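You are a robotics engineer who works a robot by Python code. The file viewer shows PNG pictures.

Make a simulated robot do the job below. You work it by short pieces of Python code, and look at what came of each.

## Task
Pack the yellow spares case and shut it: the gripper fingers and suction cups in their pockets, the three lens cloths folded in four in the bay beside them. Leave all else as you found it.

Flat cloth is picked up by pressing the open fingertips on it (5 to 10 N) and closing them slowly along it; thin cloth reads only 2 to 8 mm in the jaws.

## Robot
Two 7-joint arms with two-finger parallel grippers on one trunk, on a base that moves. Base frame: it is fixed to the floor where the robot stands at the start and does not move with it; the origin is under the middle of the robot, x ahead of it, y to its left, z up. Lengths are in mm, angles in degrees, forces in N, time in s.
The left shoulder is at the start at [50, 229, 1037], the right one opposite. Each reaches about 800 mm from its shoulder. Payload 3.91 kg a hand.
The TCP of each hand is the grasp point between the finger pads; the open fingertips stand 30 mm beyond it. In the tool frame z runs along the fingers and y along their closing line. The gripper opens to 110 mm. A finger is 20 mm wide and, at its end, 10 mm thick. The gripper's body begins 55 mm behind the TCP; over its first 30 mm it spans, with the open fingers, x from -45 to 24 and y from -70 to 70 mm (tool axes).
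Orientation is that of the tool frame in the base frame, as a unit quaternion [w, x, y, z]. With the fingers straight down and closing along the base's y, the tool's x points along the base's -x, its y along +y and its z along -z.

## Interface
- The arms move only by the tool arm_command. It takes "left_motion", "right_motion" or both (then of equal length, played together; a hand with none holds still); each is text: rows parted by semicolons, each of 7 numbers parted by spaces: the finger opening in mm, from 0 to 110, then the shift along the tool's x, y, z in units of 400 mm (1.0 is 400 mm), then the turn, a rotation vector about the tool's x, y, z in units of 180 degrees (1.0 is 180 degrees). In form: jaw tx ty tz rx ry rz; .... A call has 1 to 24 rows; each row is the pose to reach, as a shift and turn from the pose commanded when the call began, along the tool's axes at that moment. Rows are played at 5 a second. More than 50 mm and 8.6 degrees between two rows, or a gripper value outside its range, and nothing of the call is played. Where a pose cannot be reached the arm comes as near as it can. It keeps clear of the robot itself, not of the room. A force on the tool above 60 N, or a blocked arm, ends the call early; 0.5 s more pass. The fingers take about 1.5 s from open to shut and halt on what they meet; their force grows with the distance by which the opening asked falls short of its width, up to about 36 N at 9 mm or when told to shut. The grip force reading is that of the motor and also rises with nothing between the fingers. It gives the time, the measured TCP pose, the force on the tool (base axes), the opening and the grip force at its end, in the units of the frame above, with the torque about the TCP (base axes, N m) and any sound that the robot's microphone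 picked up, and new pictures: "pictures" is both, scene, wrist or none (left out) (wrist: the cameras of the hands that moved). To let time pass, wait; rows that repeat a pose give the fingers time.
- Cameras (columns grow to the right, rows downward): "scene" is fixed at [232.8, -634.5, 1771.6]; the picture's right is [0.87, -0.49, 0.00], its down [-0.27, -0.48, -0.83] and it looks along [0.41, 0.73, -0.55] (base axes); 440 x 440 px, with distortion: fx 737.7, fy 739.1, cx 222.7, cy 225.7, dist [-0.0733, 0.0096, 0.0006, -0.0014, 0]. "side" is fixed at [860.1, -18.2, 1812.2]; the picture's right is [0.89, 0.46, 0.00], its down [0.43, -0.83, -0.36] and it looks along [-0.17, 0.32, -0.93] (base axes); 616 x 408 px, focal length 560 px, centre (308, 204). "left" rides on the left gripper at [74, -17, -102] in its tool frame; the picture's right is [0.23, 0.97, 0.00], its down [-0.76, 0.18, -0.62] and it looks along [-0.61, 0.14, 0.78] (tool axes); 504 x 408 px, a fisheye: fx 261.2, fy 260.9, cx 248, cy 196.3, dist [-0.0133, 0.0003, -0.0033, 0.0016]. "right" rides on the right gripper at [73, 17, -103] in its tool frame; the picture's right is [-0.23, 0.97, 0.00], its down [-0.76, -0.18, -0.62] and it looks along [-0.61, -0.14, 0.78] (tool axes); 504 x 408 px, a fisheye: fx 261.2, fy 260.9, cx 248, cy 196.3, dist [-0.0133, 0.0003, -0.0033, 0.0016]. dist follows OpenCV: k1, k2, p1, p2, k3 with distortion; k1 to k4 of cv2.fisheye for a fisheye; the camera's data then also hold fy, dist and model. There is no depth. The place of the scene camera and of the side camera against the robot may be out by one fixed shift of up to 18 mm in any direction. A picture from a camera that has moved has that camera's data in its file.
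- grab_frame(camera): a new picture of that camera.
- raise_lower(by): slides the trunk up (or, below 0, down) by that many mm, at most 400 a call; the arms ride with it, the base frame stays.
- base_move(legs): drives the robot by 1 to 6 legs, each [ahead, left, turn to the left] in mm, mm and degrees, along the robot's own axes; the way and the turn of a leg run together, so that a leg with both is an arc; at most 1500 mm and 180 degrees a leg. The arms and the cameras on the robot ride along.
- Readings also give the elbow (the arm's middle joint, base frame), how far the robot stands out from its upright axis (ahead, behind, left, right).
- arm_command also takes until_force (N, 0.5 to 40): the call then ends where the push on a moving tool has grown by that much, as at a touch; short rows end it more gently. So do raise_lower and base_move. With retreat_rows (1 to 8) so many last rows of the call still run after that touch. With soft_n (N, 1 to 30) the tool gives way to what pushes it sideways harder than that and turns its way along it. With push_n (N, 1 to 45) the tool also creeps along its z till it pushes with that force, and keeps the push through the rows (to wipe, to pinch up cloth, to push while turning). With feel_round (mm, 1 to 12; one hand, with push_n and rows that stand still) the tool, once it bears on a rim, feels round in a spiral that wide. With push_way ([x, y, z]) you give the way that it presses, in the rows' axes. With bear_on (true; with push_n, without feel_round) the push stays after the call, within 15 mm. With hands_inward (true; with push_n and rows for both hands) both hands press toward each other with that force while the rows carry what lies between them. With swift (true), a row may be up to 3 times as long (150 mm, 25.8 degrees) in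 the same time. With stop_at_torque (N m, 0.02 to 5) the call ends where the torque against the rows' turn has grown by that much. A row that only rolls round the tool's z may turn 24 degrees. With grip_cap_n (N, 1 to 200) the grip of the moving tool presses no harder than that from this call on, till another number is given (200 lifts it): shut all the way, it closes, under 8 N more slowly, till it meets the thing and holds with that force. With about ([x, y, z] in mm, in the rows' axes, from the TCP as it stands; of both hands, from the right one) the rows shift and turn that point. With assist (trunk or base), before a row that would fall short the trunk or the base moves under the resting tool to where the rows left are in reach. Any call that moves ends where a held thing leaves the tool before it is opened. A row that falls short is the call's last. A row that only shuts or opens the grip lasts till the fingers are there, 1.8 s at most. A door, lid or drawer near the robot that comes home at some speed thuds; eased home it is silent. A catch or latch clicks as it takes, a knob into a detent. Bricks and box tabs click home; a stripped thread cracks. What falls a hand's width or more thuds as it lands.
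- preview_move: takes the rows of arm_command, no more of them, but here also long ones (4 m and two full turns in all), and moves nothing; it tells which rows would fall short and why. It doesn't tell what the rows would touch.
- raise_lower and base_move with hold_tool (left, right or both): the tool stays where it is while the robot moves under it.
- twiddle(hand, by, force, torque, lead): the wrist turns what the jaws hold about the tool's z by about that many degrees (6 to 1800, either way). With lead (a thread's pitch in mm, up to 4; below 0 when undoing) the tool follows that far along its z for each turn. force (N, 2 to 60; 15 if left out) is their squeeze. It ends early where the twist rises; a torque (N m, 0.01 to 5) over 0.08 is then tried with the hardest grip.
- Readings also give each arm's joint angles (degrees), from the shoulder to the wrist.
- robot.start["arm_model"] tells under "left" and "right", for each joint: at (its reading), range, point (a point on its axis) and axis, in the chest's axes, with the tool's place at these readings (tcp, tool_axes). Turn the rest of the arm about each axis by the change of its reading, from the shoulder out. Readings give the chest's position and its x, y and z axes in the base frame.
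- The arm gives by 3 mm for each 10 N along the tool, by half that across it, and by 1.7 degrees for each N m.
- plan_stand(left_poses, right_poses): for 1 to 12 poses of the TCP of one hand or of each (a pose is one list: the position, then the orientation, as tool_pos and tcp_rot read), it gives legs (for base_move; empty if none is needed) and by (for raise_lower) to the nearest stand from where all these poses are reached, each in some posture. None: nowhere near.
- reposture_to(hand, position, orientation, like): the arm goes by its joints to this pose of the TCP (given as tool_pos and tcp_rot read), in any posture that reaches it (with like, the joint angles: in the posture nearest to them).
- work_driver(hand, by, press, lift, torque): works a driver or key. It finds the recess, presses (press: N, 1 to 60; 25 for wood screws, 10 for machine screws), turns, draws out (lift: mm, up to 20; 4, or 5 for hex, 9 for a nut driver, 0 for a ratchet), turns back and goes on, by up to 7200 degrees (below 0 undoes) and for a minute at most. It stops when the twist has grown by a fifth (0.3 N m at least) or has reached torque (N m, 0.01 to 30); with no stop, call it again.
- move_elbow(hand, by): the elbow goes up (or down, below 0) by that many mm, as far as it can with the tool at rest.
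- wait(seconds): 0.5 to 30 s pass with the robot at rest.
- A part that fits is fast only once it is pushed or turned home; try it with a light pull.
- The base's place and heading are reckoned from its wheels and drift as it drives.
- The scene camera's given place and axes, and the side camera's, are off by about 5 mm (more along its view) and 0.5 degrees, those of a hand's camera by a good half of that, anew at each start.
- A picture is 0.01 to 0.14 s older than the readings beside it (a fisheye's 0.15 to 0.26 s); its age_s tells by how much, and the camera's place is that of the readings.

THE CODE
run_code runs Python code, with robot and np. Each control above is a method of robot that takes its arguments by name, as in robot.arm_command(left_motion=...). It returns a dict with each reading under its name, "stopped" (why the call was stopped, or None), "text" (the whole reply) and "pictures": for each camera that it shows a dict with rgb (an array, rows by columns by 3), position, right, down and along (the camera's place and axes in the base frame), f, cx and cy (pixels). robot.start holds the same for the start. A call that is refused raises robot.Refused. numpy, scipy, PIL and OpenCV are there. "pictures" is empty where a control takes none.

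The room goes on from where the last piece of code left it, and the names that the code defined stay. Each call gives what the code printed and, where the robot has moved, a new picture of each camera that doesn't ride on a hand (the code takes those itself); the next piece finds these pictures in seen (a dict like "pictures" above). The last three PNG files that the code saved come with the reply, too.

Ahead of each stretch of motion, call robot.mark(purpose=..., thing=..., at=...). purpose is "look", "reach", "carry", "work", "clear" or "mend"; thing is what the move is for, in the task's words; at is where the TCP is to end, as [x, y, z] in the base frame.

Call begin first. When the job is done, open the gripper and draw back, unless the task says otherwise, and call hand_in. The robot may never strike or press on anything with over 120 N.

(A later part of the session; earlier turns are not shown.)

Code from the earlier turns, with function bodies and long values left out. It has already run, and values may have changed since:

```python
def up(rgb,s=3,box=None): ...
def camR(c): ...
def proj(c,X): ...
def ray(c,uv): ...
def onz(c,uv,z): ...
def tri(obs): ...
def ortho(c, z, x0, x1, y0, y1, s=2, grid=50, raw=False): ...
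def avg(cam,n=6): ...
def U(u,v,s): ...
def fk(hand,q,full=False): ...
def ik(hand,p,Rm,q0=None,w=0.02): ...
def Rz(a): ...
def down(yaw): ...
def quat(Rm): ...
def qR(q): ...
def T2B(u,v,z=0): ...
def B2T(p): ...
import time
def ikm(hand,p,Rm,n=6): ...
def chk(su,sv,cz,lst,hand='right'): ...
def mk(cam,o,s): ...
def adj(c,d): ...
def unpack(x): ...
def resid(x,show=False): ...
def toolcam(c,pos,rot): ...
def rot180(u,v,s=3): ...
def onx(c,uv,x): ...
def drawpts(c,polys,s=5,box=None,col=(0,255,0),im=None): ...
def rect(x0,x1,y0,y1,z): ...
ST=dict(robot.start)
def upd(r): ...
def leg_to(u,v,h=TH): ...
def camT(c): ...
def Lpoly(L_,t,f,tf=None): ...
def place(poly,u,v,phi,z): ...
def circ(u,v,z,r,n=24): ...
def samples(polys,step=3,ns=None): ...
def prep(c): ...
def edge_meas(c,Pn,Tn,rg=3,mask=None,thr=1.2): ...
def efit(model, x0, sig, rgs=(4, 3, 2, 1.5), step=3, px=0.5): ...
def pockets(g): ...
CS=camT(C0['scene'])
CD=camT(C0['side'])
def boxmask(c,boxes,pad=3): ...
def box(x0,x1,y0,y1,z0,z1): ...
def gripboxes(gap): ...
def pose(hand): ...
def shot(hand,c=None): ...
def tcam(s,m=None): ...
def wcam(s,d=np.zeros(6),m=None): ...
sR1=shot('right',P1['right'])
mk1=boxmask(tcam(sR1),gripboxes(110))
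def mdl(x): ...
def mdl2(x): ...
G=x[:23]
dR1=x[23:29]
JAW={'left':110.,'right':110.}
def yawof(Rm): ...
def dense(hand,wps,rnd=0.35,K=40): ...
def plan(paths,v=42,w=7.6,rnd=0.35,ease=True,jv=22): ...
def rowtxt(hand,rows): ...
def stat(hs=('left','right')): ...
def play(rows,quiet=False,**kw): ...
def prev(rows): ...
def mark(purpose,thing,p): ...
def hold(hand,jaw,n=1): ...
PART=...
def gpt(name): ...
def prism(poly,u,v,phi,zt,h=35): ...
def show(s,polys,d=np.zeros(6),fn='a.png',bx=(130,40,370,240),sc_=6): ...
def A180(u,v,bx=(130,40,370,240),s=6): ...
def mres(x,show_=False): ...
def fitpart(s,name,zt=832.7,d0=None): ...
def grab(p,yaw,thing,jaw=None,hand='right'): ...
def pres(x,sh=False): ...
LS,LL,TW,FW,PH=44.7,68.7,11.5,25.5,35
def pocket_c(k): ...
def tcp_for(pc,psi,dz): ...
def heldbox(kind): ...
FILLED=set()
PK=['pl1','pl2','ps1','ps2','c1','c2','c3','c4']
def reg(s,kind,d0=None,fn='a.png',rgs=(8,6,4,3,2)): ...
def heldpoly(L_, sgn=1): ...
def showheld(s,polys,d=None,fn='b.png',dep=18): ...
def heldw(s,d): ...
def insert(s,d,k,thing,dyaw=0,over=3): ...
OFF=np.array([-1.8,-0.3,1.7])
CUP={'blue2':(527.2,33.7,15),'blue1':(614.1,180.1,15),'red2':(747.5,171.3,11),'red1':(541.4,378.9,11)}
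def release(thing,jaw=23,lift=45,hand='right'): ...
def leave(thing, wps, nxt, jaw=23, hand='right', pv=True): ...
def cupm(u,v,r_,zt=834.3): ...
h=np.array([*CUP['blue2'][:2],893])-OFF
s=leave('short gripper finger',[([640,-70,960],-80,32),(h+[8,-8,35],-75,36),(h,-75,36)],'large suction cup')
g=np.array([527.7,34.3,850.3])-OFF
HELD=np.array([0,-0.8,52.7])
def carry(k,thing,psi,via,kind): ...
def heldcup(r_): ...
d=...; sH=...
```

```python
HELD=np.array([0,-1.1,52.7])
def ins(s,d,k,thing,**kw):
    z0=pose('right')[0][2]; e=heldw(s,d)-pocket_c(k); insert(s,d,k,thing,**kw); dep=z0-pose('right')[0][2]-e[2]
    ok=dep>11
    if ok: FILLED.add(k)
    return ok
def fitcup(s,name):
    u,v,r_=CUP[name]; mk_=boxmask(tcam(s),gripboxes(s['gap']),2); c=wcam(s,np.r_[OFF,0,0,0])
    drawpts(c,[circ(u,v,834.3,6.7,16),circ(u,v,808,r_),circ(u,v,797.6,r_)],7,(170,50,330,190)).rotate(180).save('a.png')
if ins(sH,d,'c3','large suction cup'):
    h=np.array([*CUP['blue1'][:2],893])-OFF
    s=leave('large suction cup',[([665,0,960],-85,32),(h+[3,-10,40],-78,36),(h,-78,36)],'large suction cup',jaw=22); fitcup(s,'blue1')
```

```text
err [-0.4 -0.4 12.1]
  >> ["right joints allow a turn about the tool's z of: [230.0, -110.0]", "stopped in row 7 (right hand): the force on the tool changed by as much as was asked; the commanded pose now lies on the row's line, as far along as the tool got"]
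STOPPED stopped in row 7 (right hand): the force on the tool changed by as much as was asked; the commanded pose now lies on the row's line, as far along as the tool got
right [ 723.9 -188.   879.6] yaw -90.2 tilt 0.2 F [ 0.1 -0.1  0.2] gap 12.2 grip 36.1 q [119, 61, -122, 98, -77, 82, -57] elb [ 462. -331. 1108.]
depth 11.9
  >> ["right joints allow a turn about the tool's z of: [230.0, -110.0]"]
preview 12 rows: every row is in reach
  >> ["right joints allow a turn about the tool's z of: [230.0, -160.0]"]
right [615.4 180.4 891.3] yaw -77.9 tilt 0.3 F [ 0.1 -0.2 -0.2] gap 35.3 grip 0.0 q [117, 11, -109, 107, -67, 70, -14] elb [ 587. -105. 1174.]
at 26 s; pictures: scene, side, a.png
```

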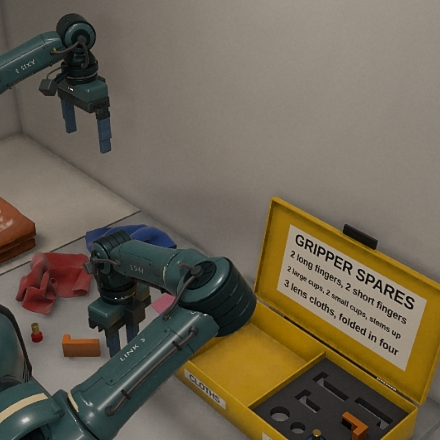

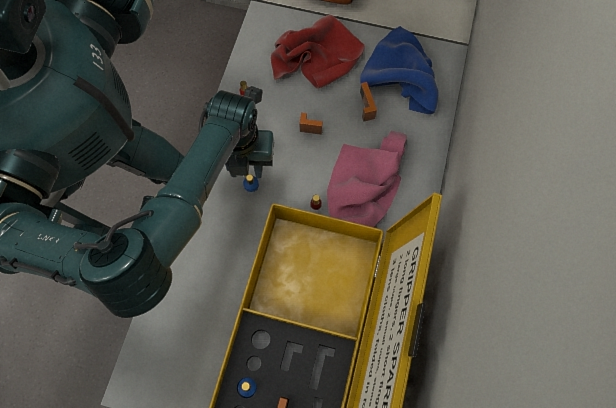

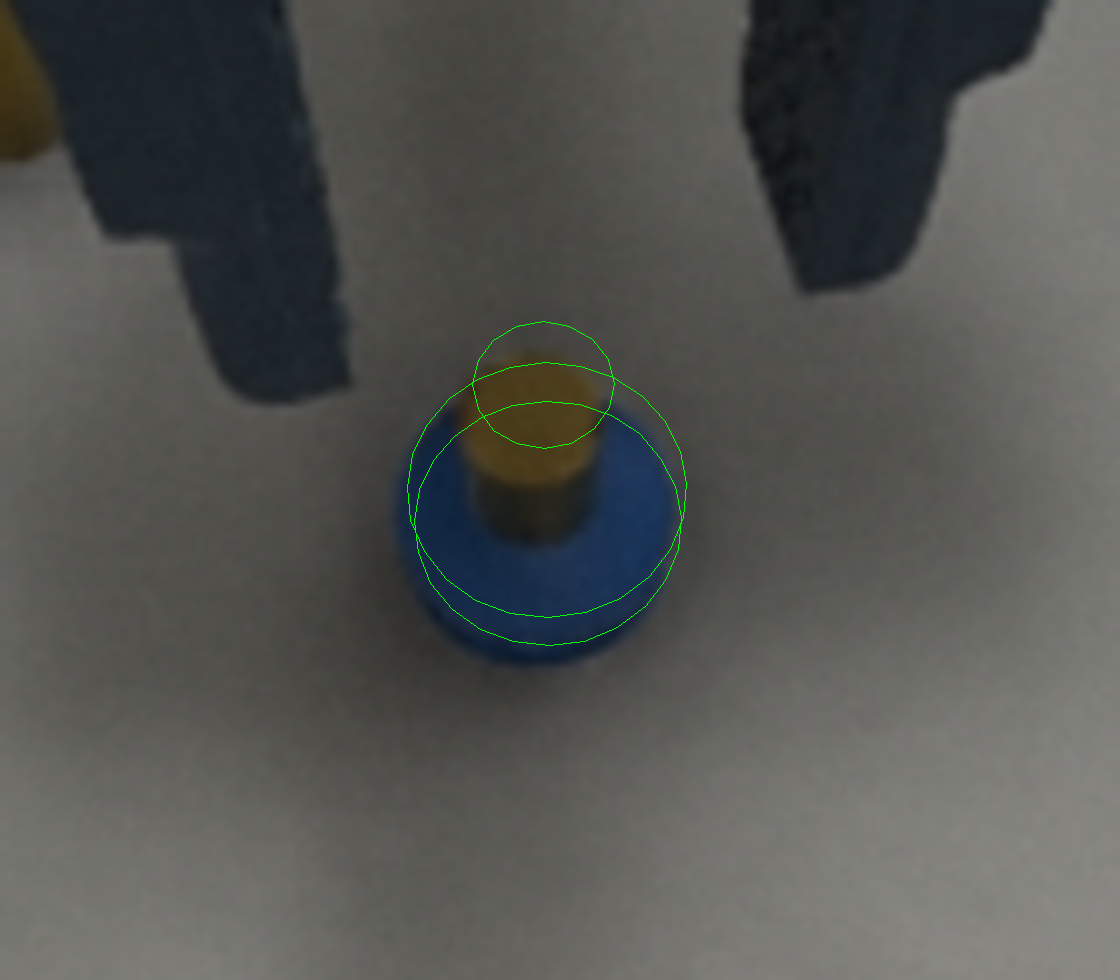

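```python
def stem(s,u,v,z=833.5): return onz(wcam(s,np.r_[OFF,0,0,0]),A180(u,v,(170,50,330,190),7),z)
q=stem(s,530,418); print(q)
g=np.array([q[0],q[1],850.3])-OFF
sG=grab(g,-78,'large suction cup',28)
if 10<ST['right_finger_gap']<16:
    sH,d=carry('c1','large suction cup',-90,[([670,30,962],-84)],'cup'); showheld(sH,heldcup(15)); print(heldw(sH,d)-pocket_c('c1'))
```

```text
[615.33951423 183.36645689 833.5       ]
  >> ["right joints allow a turn about the tool's z of: [230.0, -160.0]"]
right [617.2 183.1 848.6] yaw -77.8 tilt 0.3 F [ 0.1 -0.1 -0.1] gap 12.5 grip 35.8 q [114, 8, -114, 106, -71, 66, -13] elb [ 596.  -91. 1158.]
preview 12 rows: every row is in reach
  >> ["right joints allow a turn about the tool's z of: [220.0, -120.0]"]
right [ 723.  -107.2  903.8] yaw -90.0 tilt 0.3 F [ 0.1 -0.2 -0.3] gap 12.5 grip 35.3 q [120, 52, -119, 101, -74, 82, -46] elb [ 496. -300. 1130.]
reg [-1.01  0.08  6.69  0.44  0.69 -0.13] (197, 0.19)
[-0.86638155 -0.10859846 13.30326927]
at 30 s; pictures: scene, side, a.png, b.png
```

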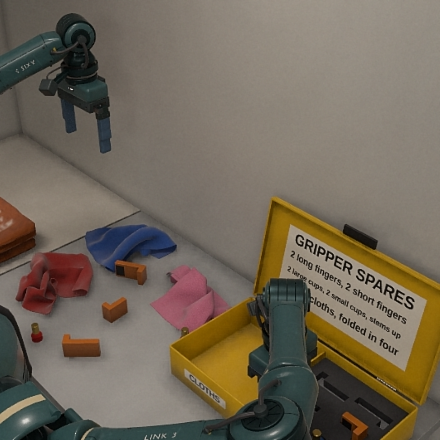

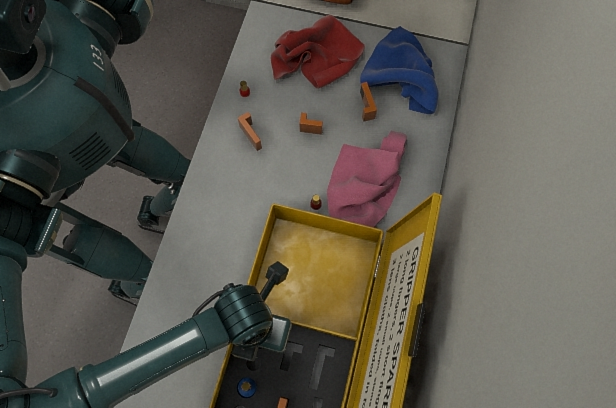

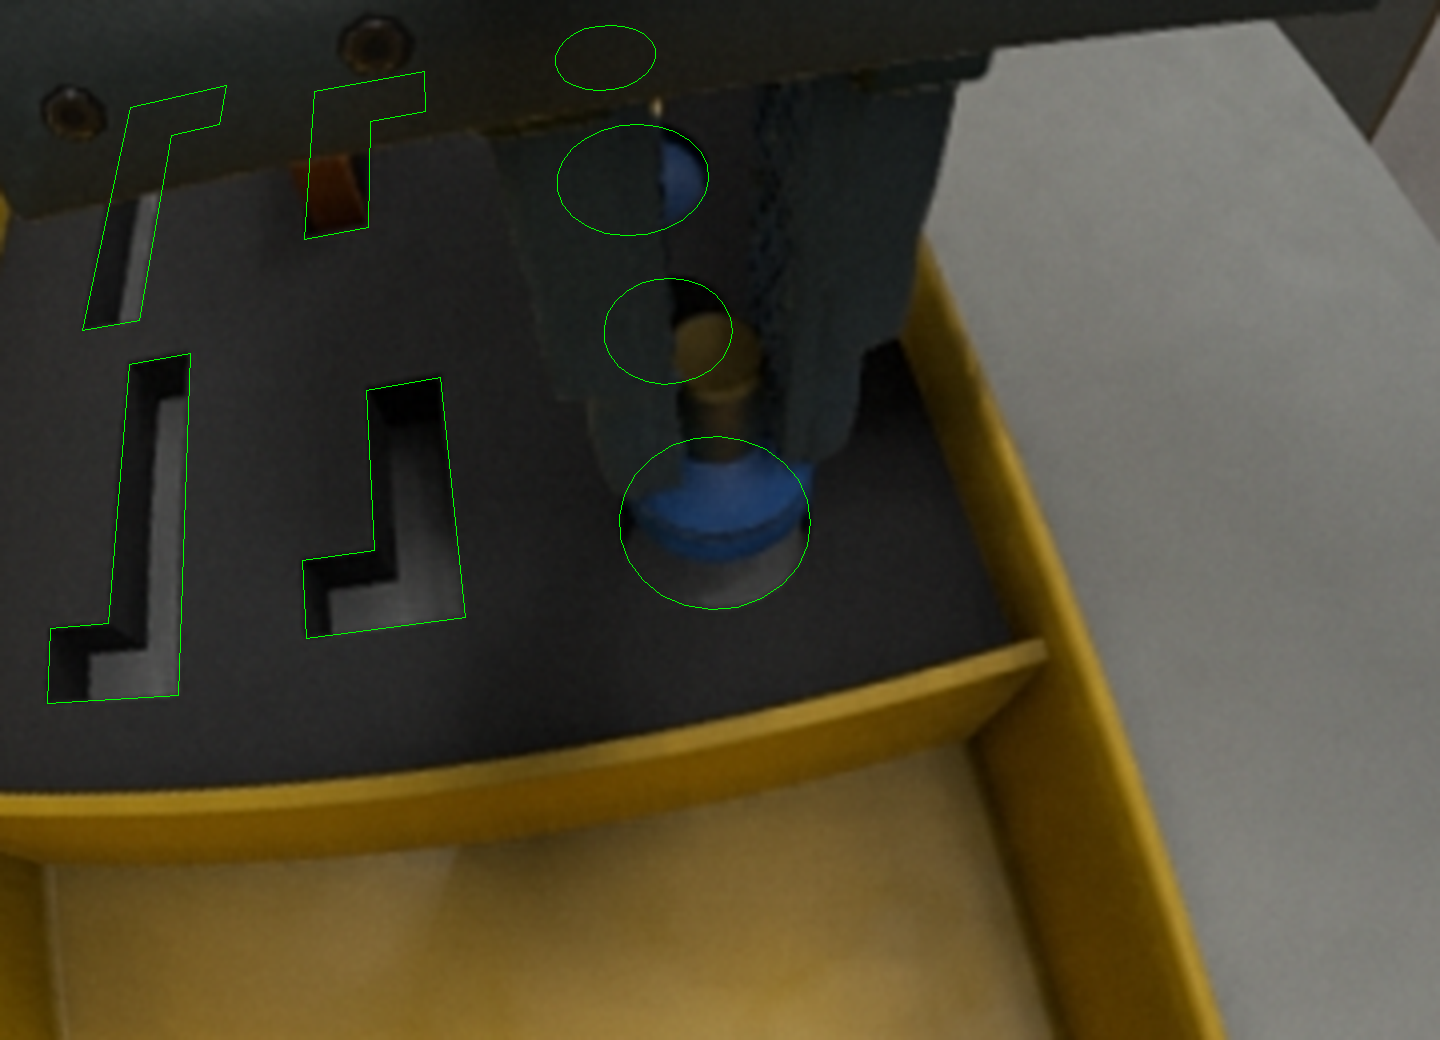

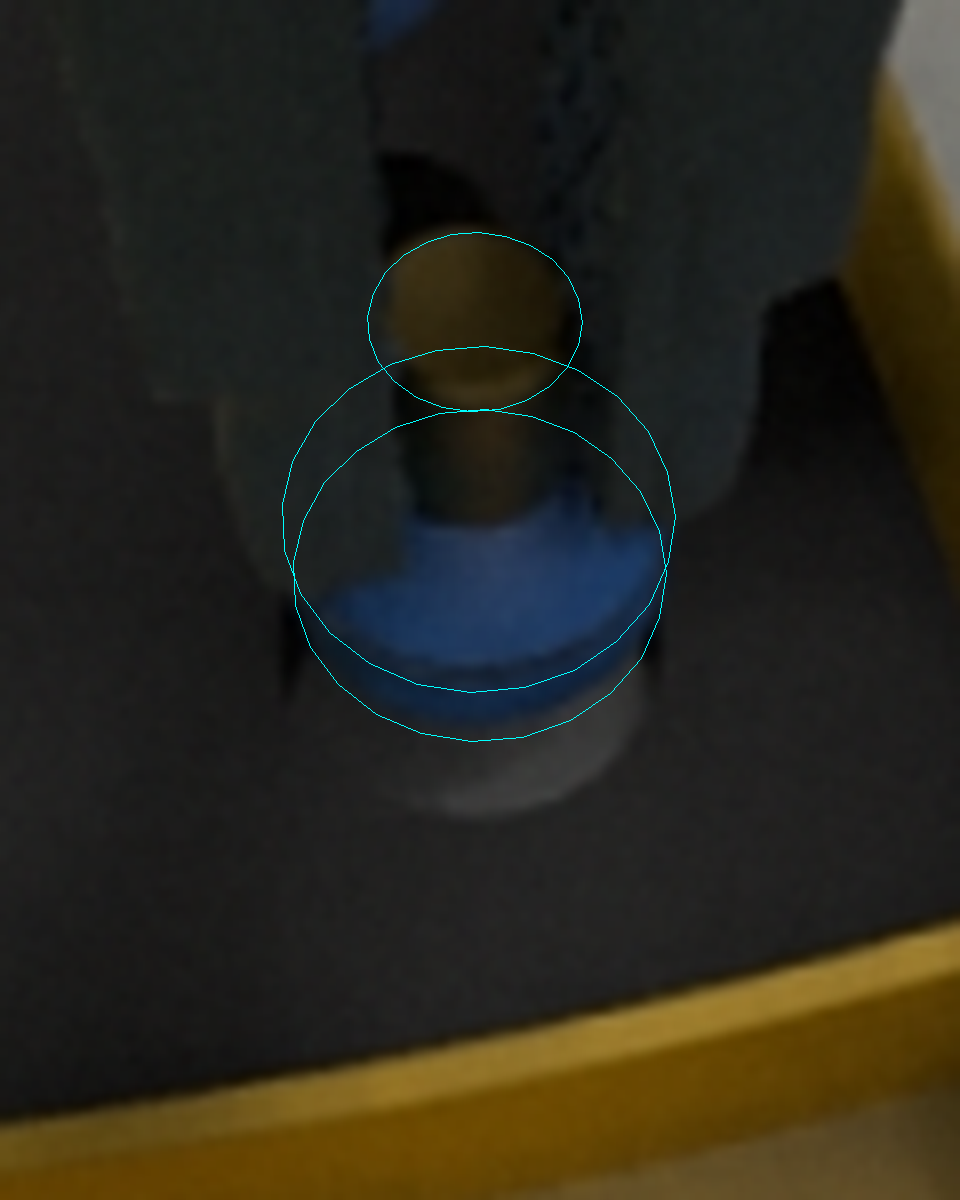

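```python
HELD=np.array([-1.5,-1.1,52.7])
SHOTS=[(sR1,mk1,set()),(sH,boxmask(tcam(sH),gripboxes(sH['gap'])+heldbox('cup'),2),set(FILLED))]
def mdl(x): 
    pk_=pockets(x[:23]); o=[(adj(CS,np.r_[x[23:26],0,0,0]),pk_,None),(CD,pk_,None)]
    for i,(s_,m_,F) in enumerate(SHOTS): o.append((wcam(s_,x[26+6*i:32+6*i]),[p for k,p in zip(PK,pk_) if k not in F],m_))
    return o
d1,_=efit(lambda x:[(wcam(sR1,x),pockets(G),mk1)],dR1,[4,4,3,.4,.4,.7],rgs=(4,3,2),step=2); print(d1.round(2))
x,q=efit(mdl,np.r_[G,0,0,0,d1,d],[1]*22+[.5]+[1,1,1]+[4,4,3,.4,.4,.5]*2,rgs=(2,1.5),step=2.5); print(x[:23].round(1),x[23:].round(2),q)
for sg in (3,0.3):
    dd,q=efit(lambda y:[(wcam(sH,y),[p for k,p in zip(PK,pockets(x[:23])) if k not in FILLED],SHOTS[1][1])],[-1.5,0,2.5,.55,.35,0],[4,4,sg,.3,.3,.7],rgs=(4,3,2),step=2); print(dd.round(2),q,heldw(sH,dd)-pocket_c('c1'))
print(ST['chest position'])
```

```text
[-4.52 -2.01  4.41  0.25  0.5   0.05]
[ 1.480e+01  2.840e+01  7.260e+01  4.870e+01  1.650e+01  1.230e+01
  8.200e+02 -8.950e+01  8.477e+02 -2.461e+02  7.663e+02 -9.730e+01
  7.940e+02 -2.361e+02  7.214e+02 -1.067e+02  7.213e+02 -1.476e+02
  7.210e+02 -1.883e+02  7.208e+02 -2.296e+02 -4.000e-01] [ 0.1  -0.18  0.45 -4.17 -1.76  4.43  0.21  0.55  0.02 -0.88  0.12  6.69
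  0.42  0.72 -0.13] (938, 0.16)
[-0.98  0.04  6.59  0.45  0.65 -0.1 ] (198, 0.18) [-0.80410438 -1.64831264 13.19092074]
[-0.99  0.02  6.55  0.45  0.63 -0.1 ] (198, 0.18) [-0.80216815 -1.65943529 13.15406609]
[215.9, 213.4, 1036.8]
at 30 s; pictures: none, as the robot has not moved
```

```python
G=x[:23].copy(); d=dd.copy(); d[1]-=0.8; d[2]-=2.5
if ins(sH,d,'c1','large suction cup'):
    h=np.array([*CUP['red2'][:2],905])-OFF+[0,3,0]
    s=leave('large suction cup',[([738,60,955],-90,30),(h+[0,-4,36],-90,32),(h,-90,32)],'small suction cup',jaw=22); fitcup(s,'red2')
    up(s['tc']['rgb'][::-1,::-1],2).save('b.png')
```

```text
err [-0.8 -2.5 10.7]
  >> ["right joints allow a turn about the tool's z of: [220.0, -120.0]", "stopped in row 7 (right hand): the force on the tool changed by as much as was asked; the commanded pose now lies on the row's line, as far along as the tool got"]
STOPPED stopped in row 7 (right hand): the force on the tool changed by as much as was asked; the commanded pose now lies on the row's line, as far along as the tool got
right [ 723.7 -104.   879.9] yaw -90.0 tilt 0.3 F [ 0.3 -0.2  0.4] gap 12.5 grip 36.2 q [117, 52, -120, 102, -76, 79, -45] elb [ 501. -299. 1121.]
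depth 13.2
  >> ["right joints allow a turn about the tool's z of: [220.0, -120.0]"]
preview 10 rows: every row is in reach
  >> ["right joints allow a turn about the tool's z of: [220.0, -150.0]"]
right [750.1 174.6 903.7] yaw -90.1 tilt 0.2 F [-0.  -0.1  0. ] gap 32.9 grip 0.1 q [111, 6, -111, 76, -64, 79, -27] elb [ 602.  -81. 1143.]
at 35 s; pictures: scene, side, a.png, b.png
```

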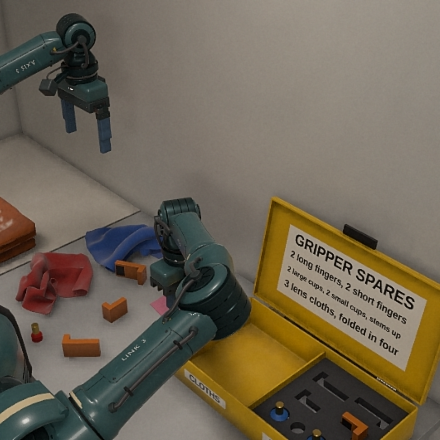

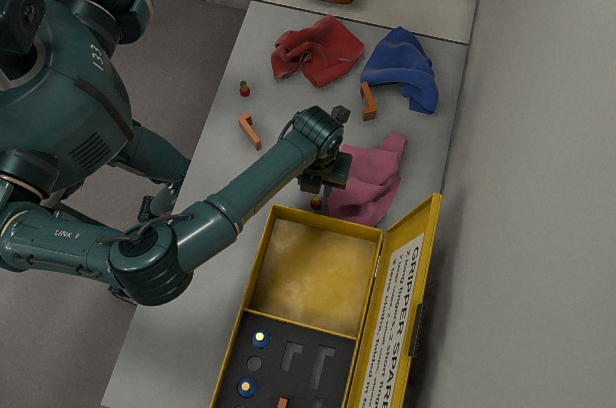

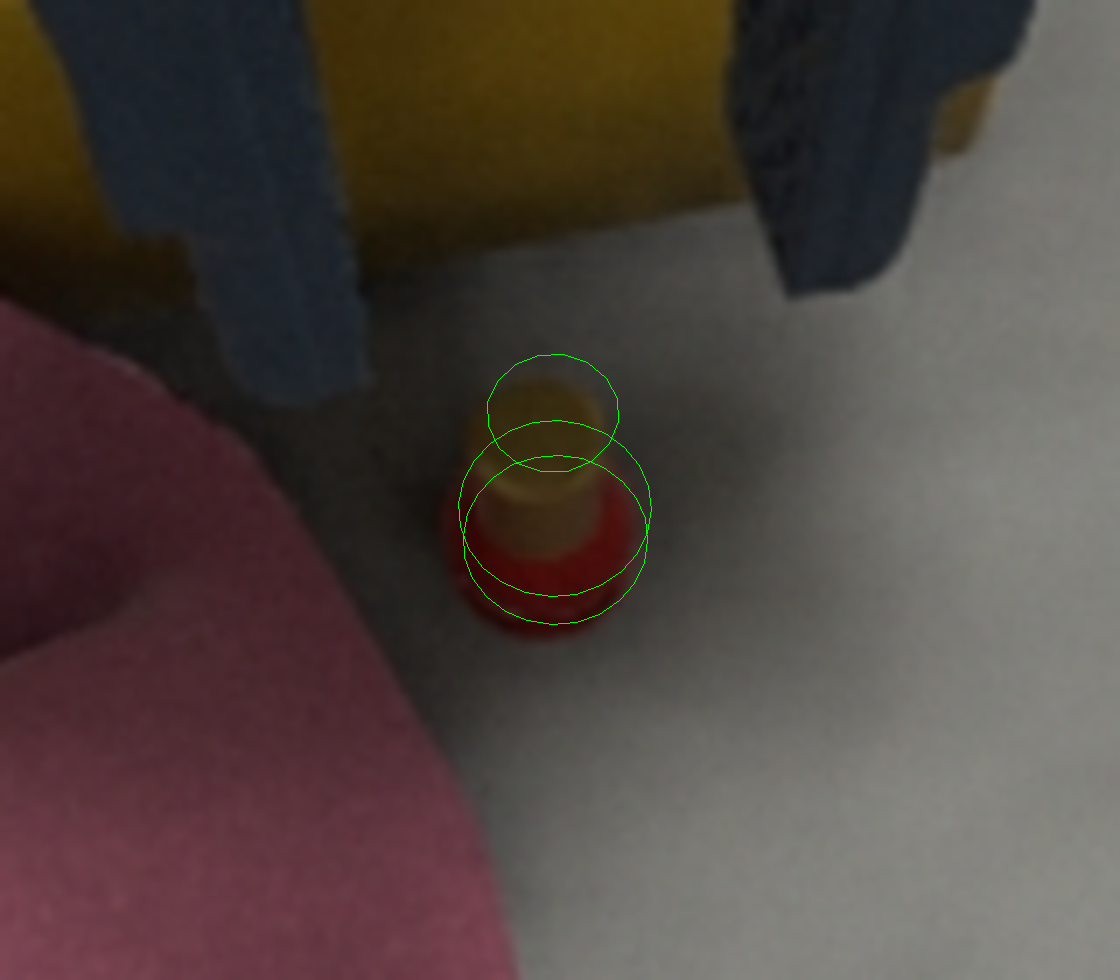

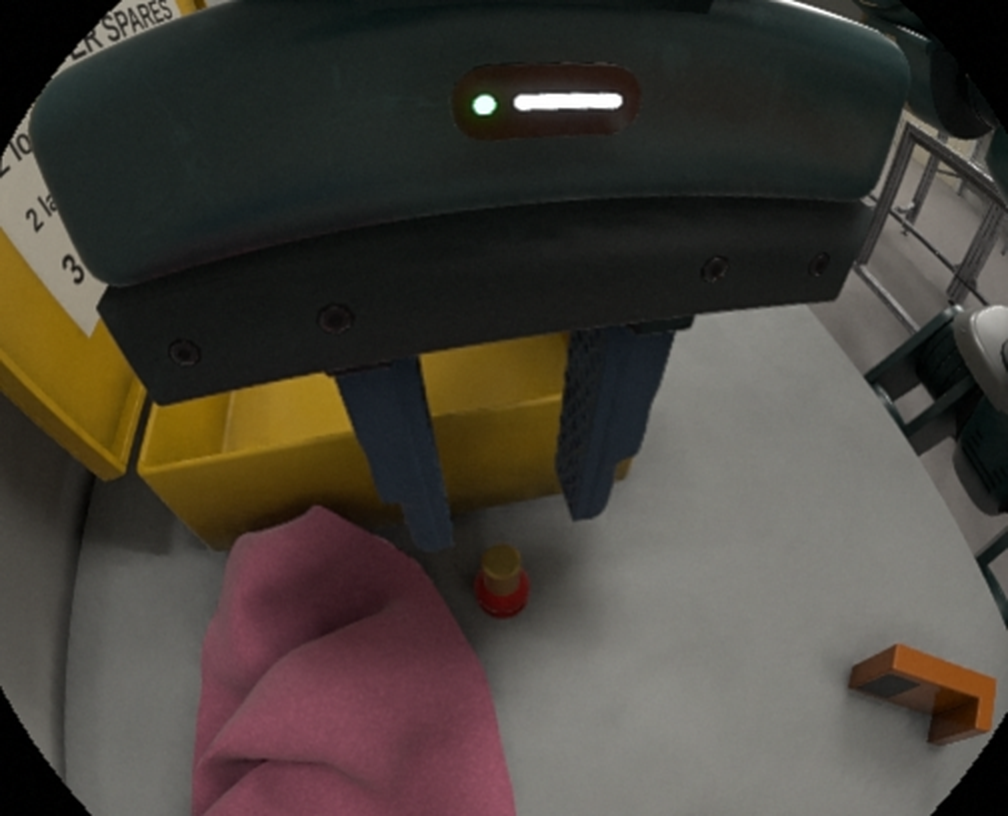

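```python
q=stem(s,537,440,831.5); print(q)
g=np.array([q[0],q[1],850.3])-OFF
sG=grab(g,-90,'small suction cup',26); HELD=np.array([0,-1.0,52.7])
if 10<ST['right_finger_gap']<16:
    p,_=pose('right')
    sH,d=carry('c4','small suction cup',-90,[([738,60,962],-90)],'cup'); showheld(sH,heldcup(11)); print(heldw(sH,d)-pocket_c('c4'))
```

```text
[749.43336704 172.88132502 831.5       ]
  >> ["right joints allow a turn about the tool's z of: [210.0, -150.0]"]
right [751.5 173.  848.6] yaw -90.1 tilt 0.3 F [ 0.   0.  -0.1] gap 12.5 grip 36.0 q [106, 6, -114, 77, -69, 73, -25] elb [ 610.  -82. 1116.]
preview 14 rows: every row is in reach
  >> ["right joints allow a turn about the tool's z of: [240.0, -100.0]"]
right [ 723.5 -229.3  903.8] yaw -90.0 tilt 0.4 F [ 0.1 -0.1 -0.4] gap 12.5 grip 35.5 q [120, 65, -120, 93, -78, 88, -64] elb [ 445. -340. 1104.]
reg [-1.88 -0.18  5.52  0.48  0.12 -0.09] (121, 0.17)
[-0.66379607  0.45527533 12.13282288]
at 40 s; pictures: scene, side, a.png, b.png
```

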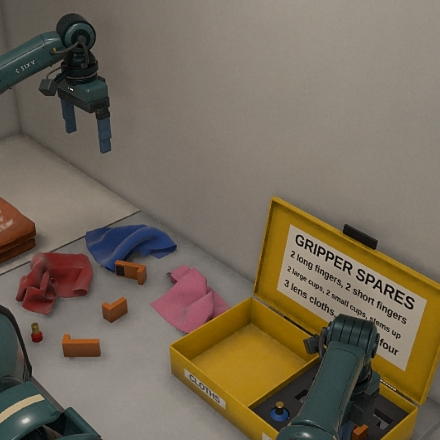

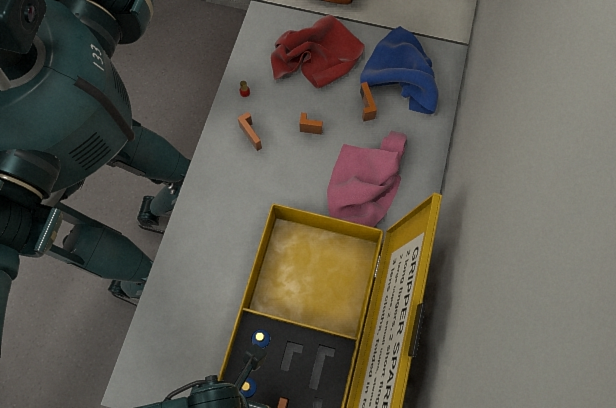

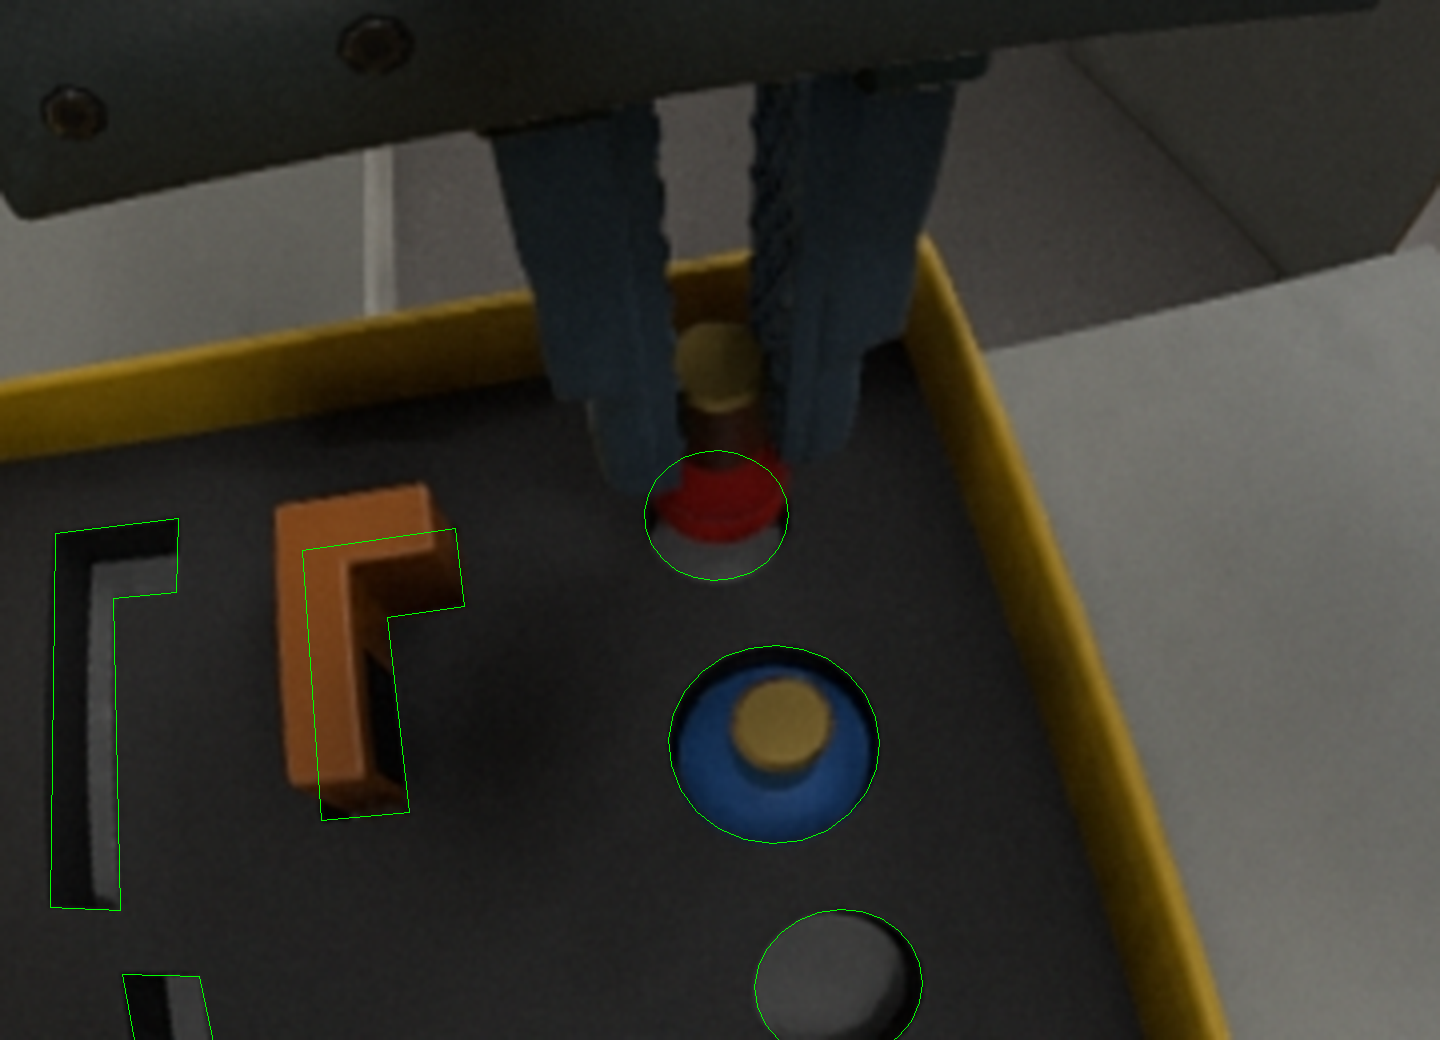

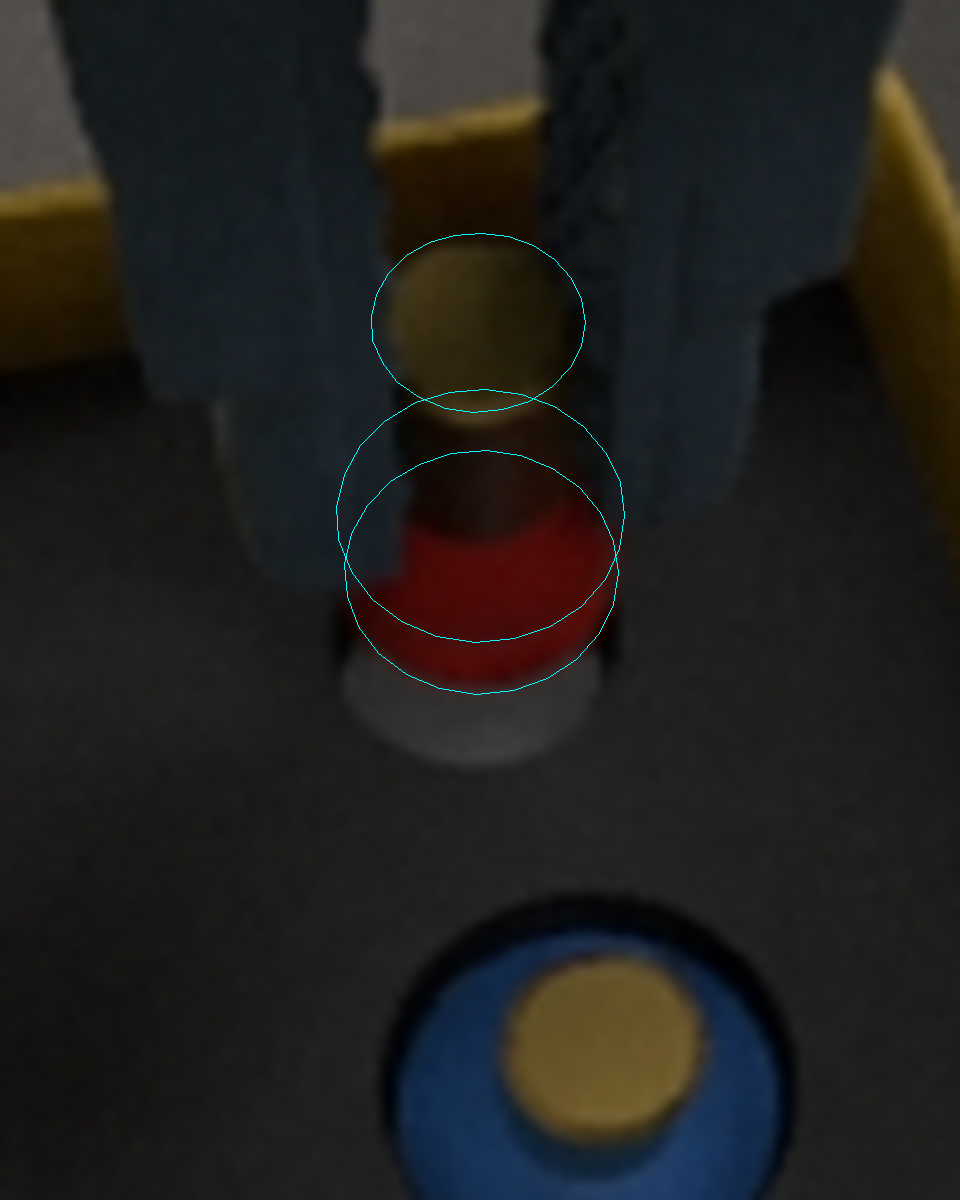

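```python
d[1]-=0.6; d[2]-=2
PART['long1']=(554.2,298.8,-41.5,LL); PART['long2']=(820.1,387.3,120,LL); PART['short2']=(676.4,318.3,6.5,LS)
def gpt(name):
    u,v,phi,L_=PART[name]; a=28.5 if L_<50 else 33; return np.array([u,v,0])+Rz(phi)@[a,TW/2,0]
def fitpart(s,name,zt=831.5):
    u,v,phi,L_=PART[name]
    mk_=boxmask(tcam(s),gripboxes(s['gap']),2); c=wcam(s,np.r_[OFF,0,0,0])
    def m(x): return [(c,[place(Lpoly(L_,TW,FW),x[0],x[1],x[2],zt)],mk_)]
    x,q=efit(m,[u,v,phi],[4,4,3],rgs=(8,6,4,3,2),step=2); print(name,x.round(1),q)
    PART[name]=(x[0],x[1],x[2],L_)
    uv=proj(c,np.array([x[0],x[1],zt])+Rz(x[2])@[L_/2,8,0]).round().astype(int); bx=(uv[0]-90,uv[1]-75,uv[0]+90,uv[1]+75)
    drawpts(c,list(prism(Lpoly(L_,TW,FW),*x,zt)),6,bx).rotate(180).save('a.png')
if ins(sH,d,'c4','small suction cup'):
    h=gpt('long1')+[0,0,895]-OFF+[1,2,0]
    s=leave('small suction cup',[([660,20,960],-68,32),(h+[8,-25,40],-44,38),(h,-41.5,38)],'long gripper finger',jaw=22)
    if s: fitpart(s,'long1')
```

```text
err [-0.7 -0.1 10.1]
  >> ["right joints allow a turn about the tool's z of: [240.0, -100.0]", "stopped in row 7 (right hand): the force on the tool changed by as much as was asked; the commanded pose now lies on the row's line, as far along as the tool got"]
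STOPPED stopped in row 7 (right hand): the force on the tool changed by as much as was asked; the commanded pose now lies on the row's line, as far along as the tool got
right [ 724.9 -228.8  880.1] yaw -90.1 tilt 0.4 F [ 0.1 -0.2  0.4] gap 12.2 grip 36.1 q [118, 65, -120, 94, -79, 85, -64] elb [ 448. -341. 1097.]
depth 13.6
  >> ["right joints allow a turn about the tool's z of: [240.0, -100.0]"]
preview 16 rows: every row is in reach
  >> ["right joints allow a turn about the tool's z of: [200.0, -130.0]"]
right [584.  283.1 892.5] yaw -41.3 tilt 0.1 F [ 0.1 -0.2 -0.1] gap 38.4 grip 0.1 q [113, -7, -102, 93, -67, 75, -44] elb [ 593.  -10. 1152.]
long1 [554.8 302.4 -41.4] (85, 0.23)
at 47 s; pictures: scene, side, a.png
```

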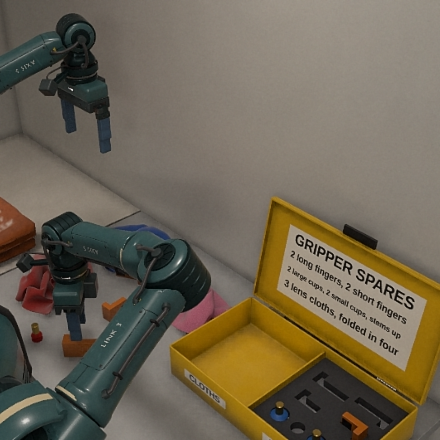

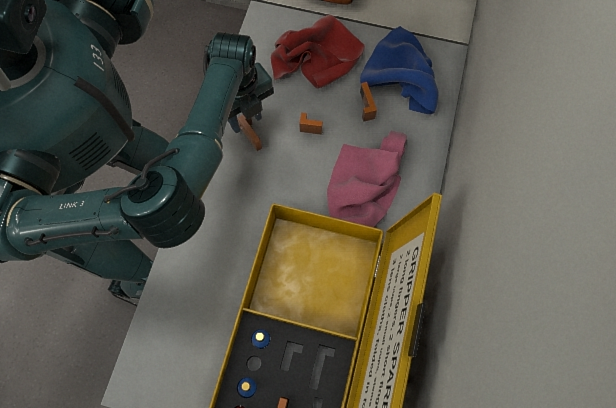

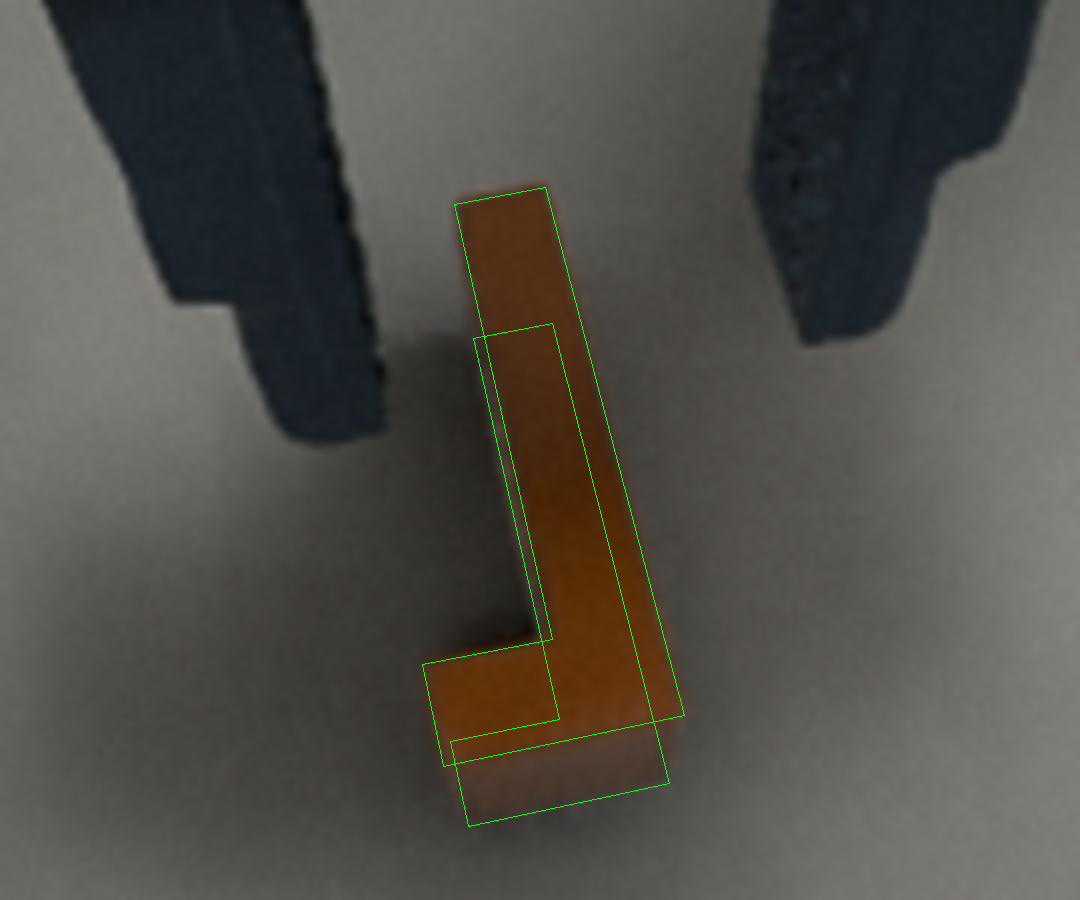

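```python
g=gpt('long1')+[0,0,849.5]-OFF
sG=grab(g,PART['long1'][2],'long gripper finger',28)
HELD=np.array([-(LL/2-33),-0.8,52.])
def heldbox(kind):
    if kind=='cup': return [box(HELD[0]-16,HELD[0]+16,-16,16,HELD[2]-38,HELD[2])]
    L_=abs(kind); sg=np.sign(kind); x0=HELD[0]-sg*L_/2
    return [box(HELD[0]-L_/2,HELD[0]+L_/2,-7,7,HELD[2]-35,HELD[2]),box(x0,x0+sg*12,-sg*21,0,HELD[2]-35,HELD[2])]
if 9<ST['right_finger_gap']<15:
    sH,d=carry('pl1','long gripper finger',-90.4,[([735,50,962],-68)],-LL); showheld(sH,heldpoly(LL,-1)); print(heldw(sH,d)-pocket_c('pl1'))
    drawpts(tcam(sH),heldpoly(LL,-1),7,(180,30,320,220),(0,255,255)).rotate(180).save('b.png')
```

```text
>> ["right joints allow a turn about the tool's z of: [170.0, -130.0]"]
right [585.4 285.4 848.1] yaw -41.3 tilt 0.6 F [-0.1 -0.1 -0.1] gap 10.8 grip 36.2 q [109, -9, -107, 94, -71, 70, -42] elb [ 5.980e+02 -1.000e+00  1.134e+03]
preview 15 rows: every row is in reach
  >> ["right joints allow a turn about the tool's z of: [240.0, -110.0]"]
right [ 827.9 -124.9  906.3] yaw -90.6 tilt 0.5 F [ 0.2 -0.1 -0.5] gap 10.8 grip 36.0 q [111, 38, -116, 70, -71, 84, -62] elb [ 554. -245. 1119.]
reg [-1.98  0.31  1.98  0.06 -0.17  0.04] (106, 0.12)
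[-1.65238066 -0.45274015 11.78535752]
at 52 s; pictures: scene, side, a.png, b.png
```

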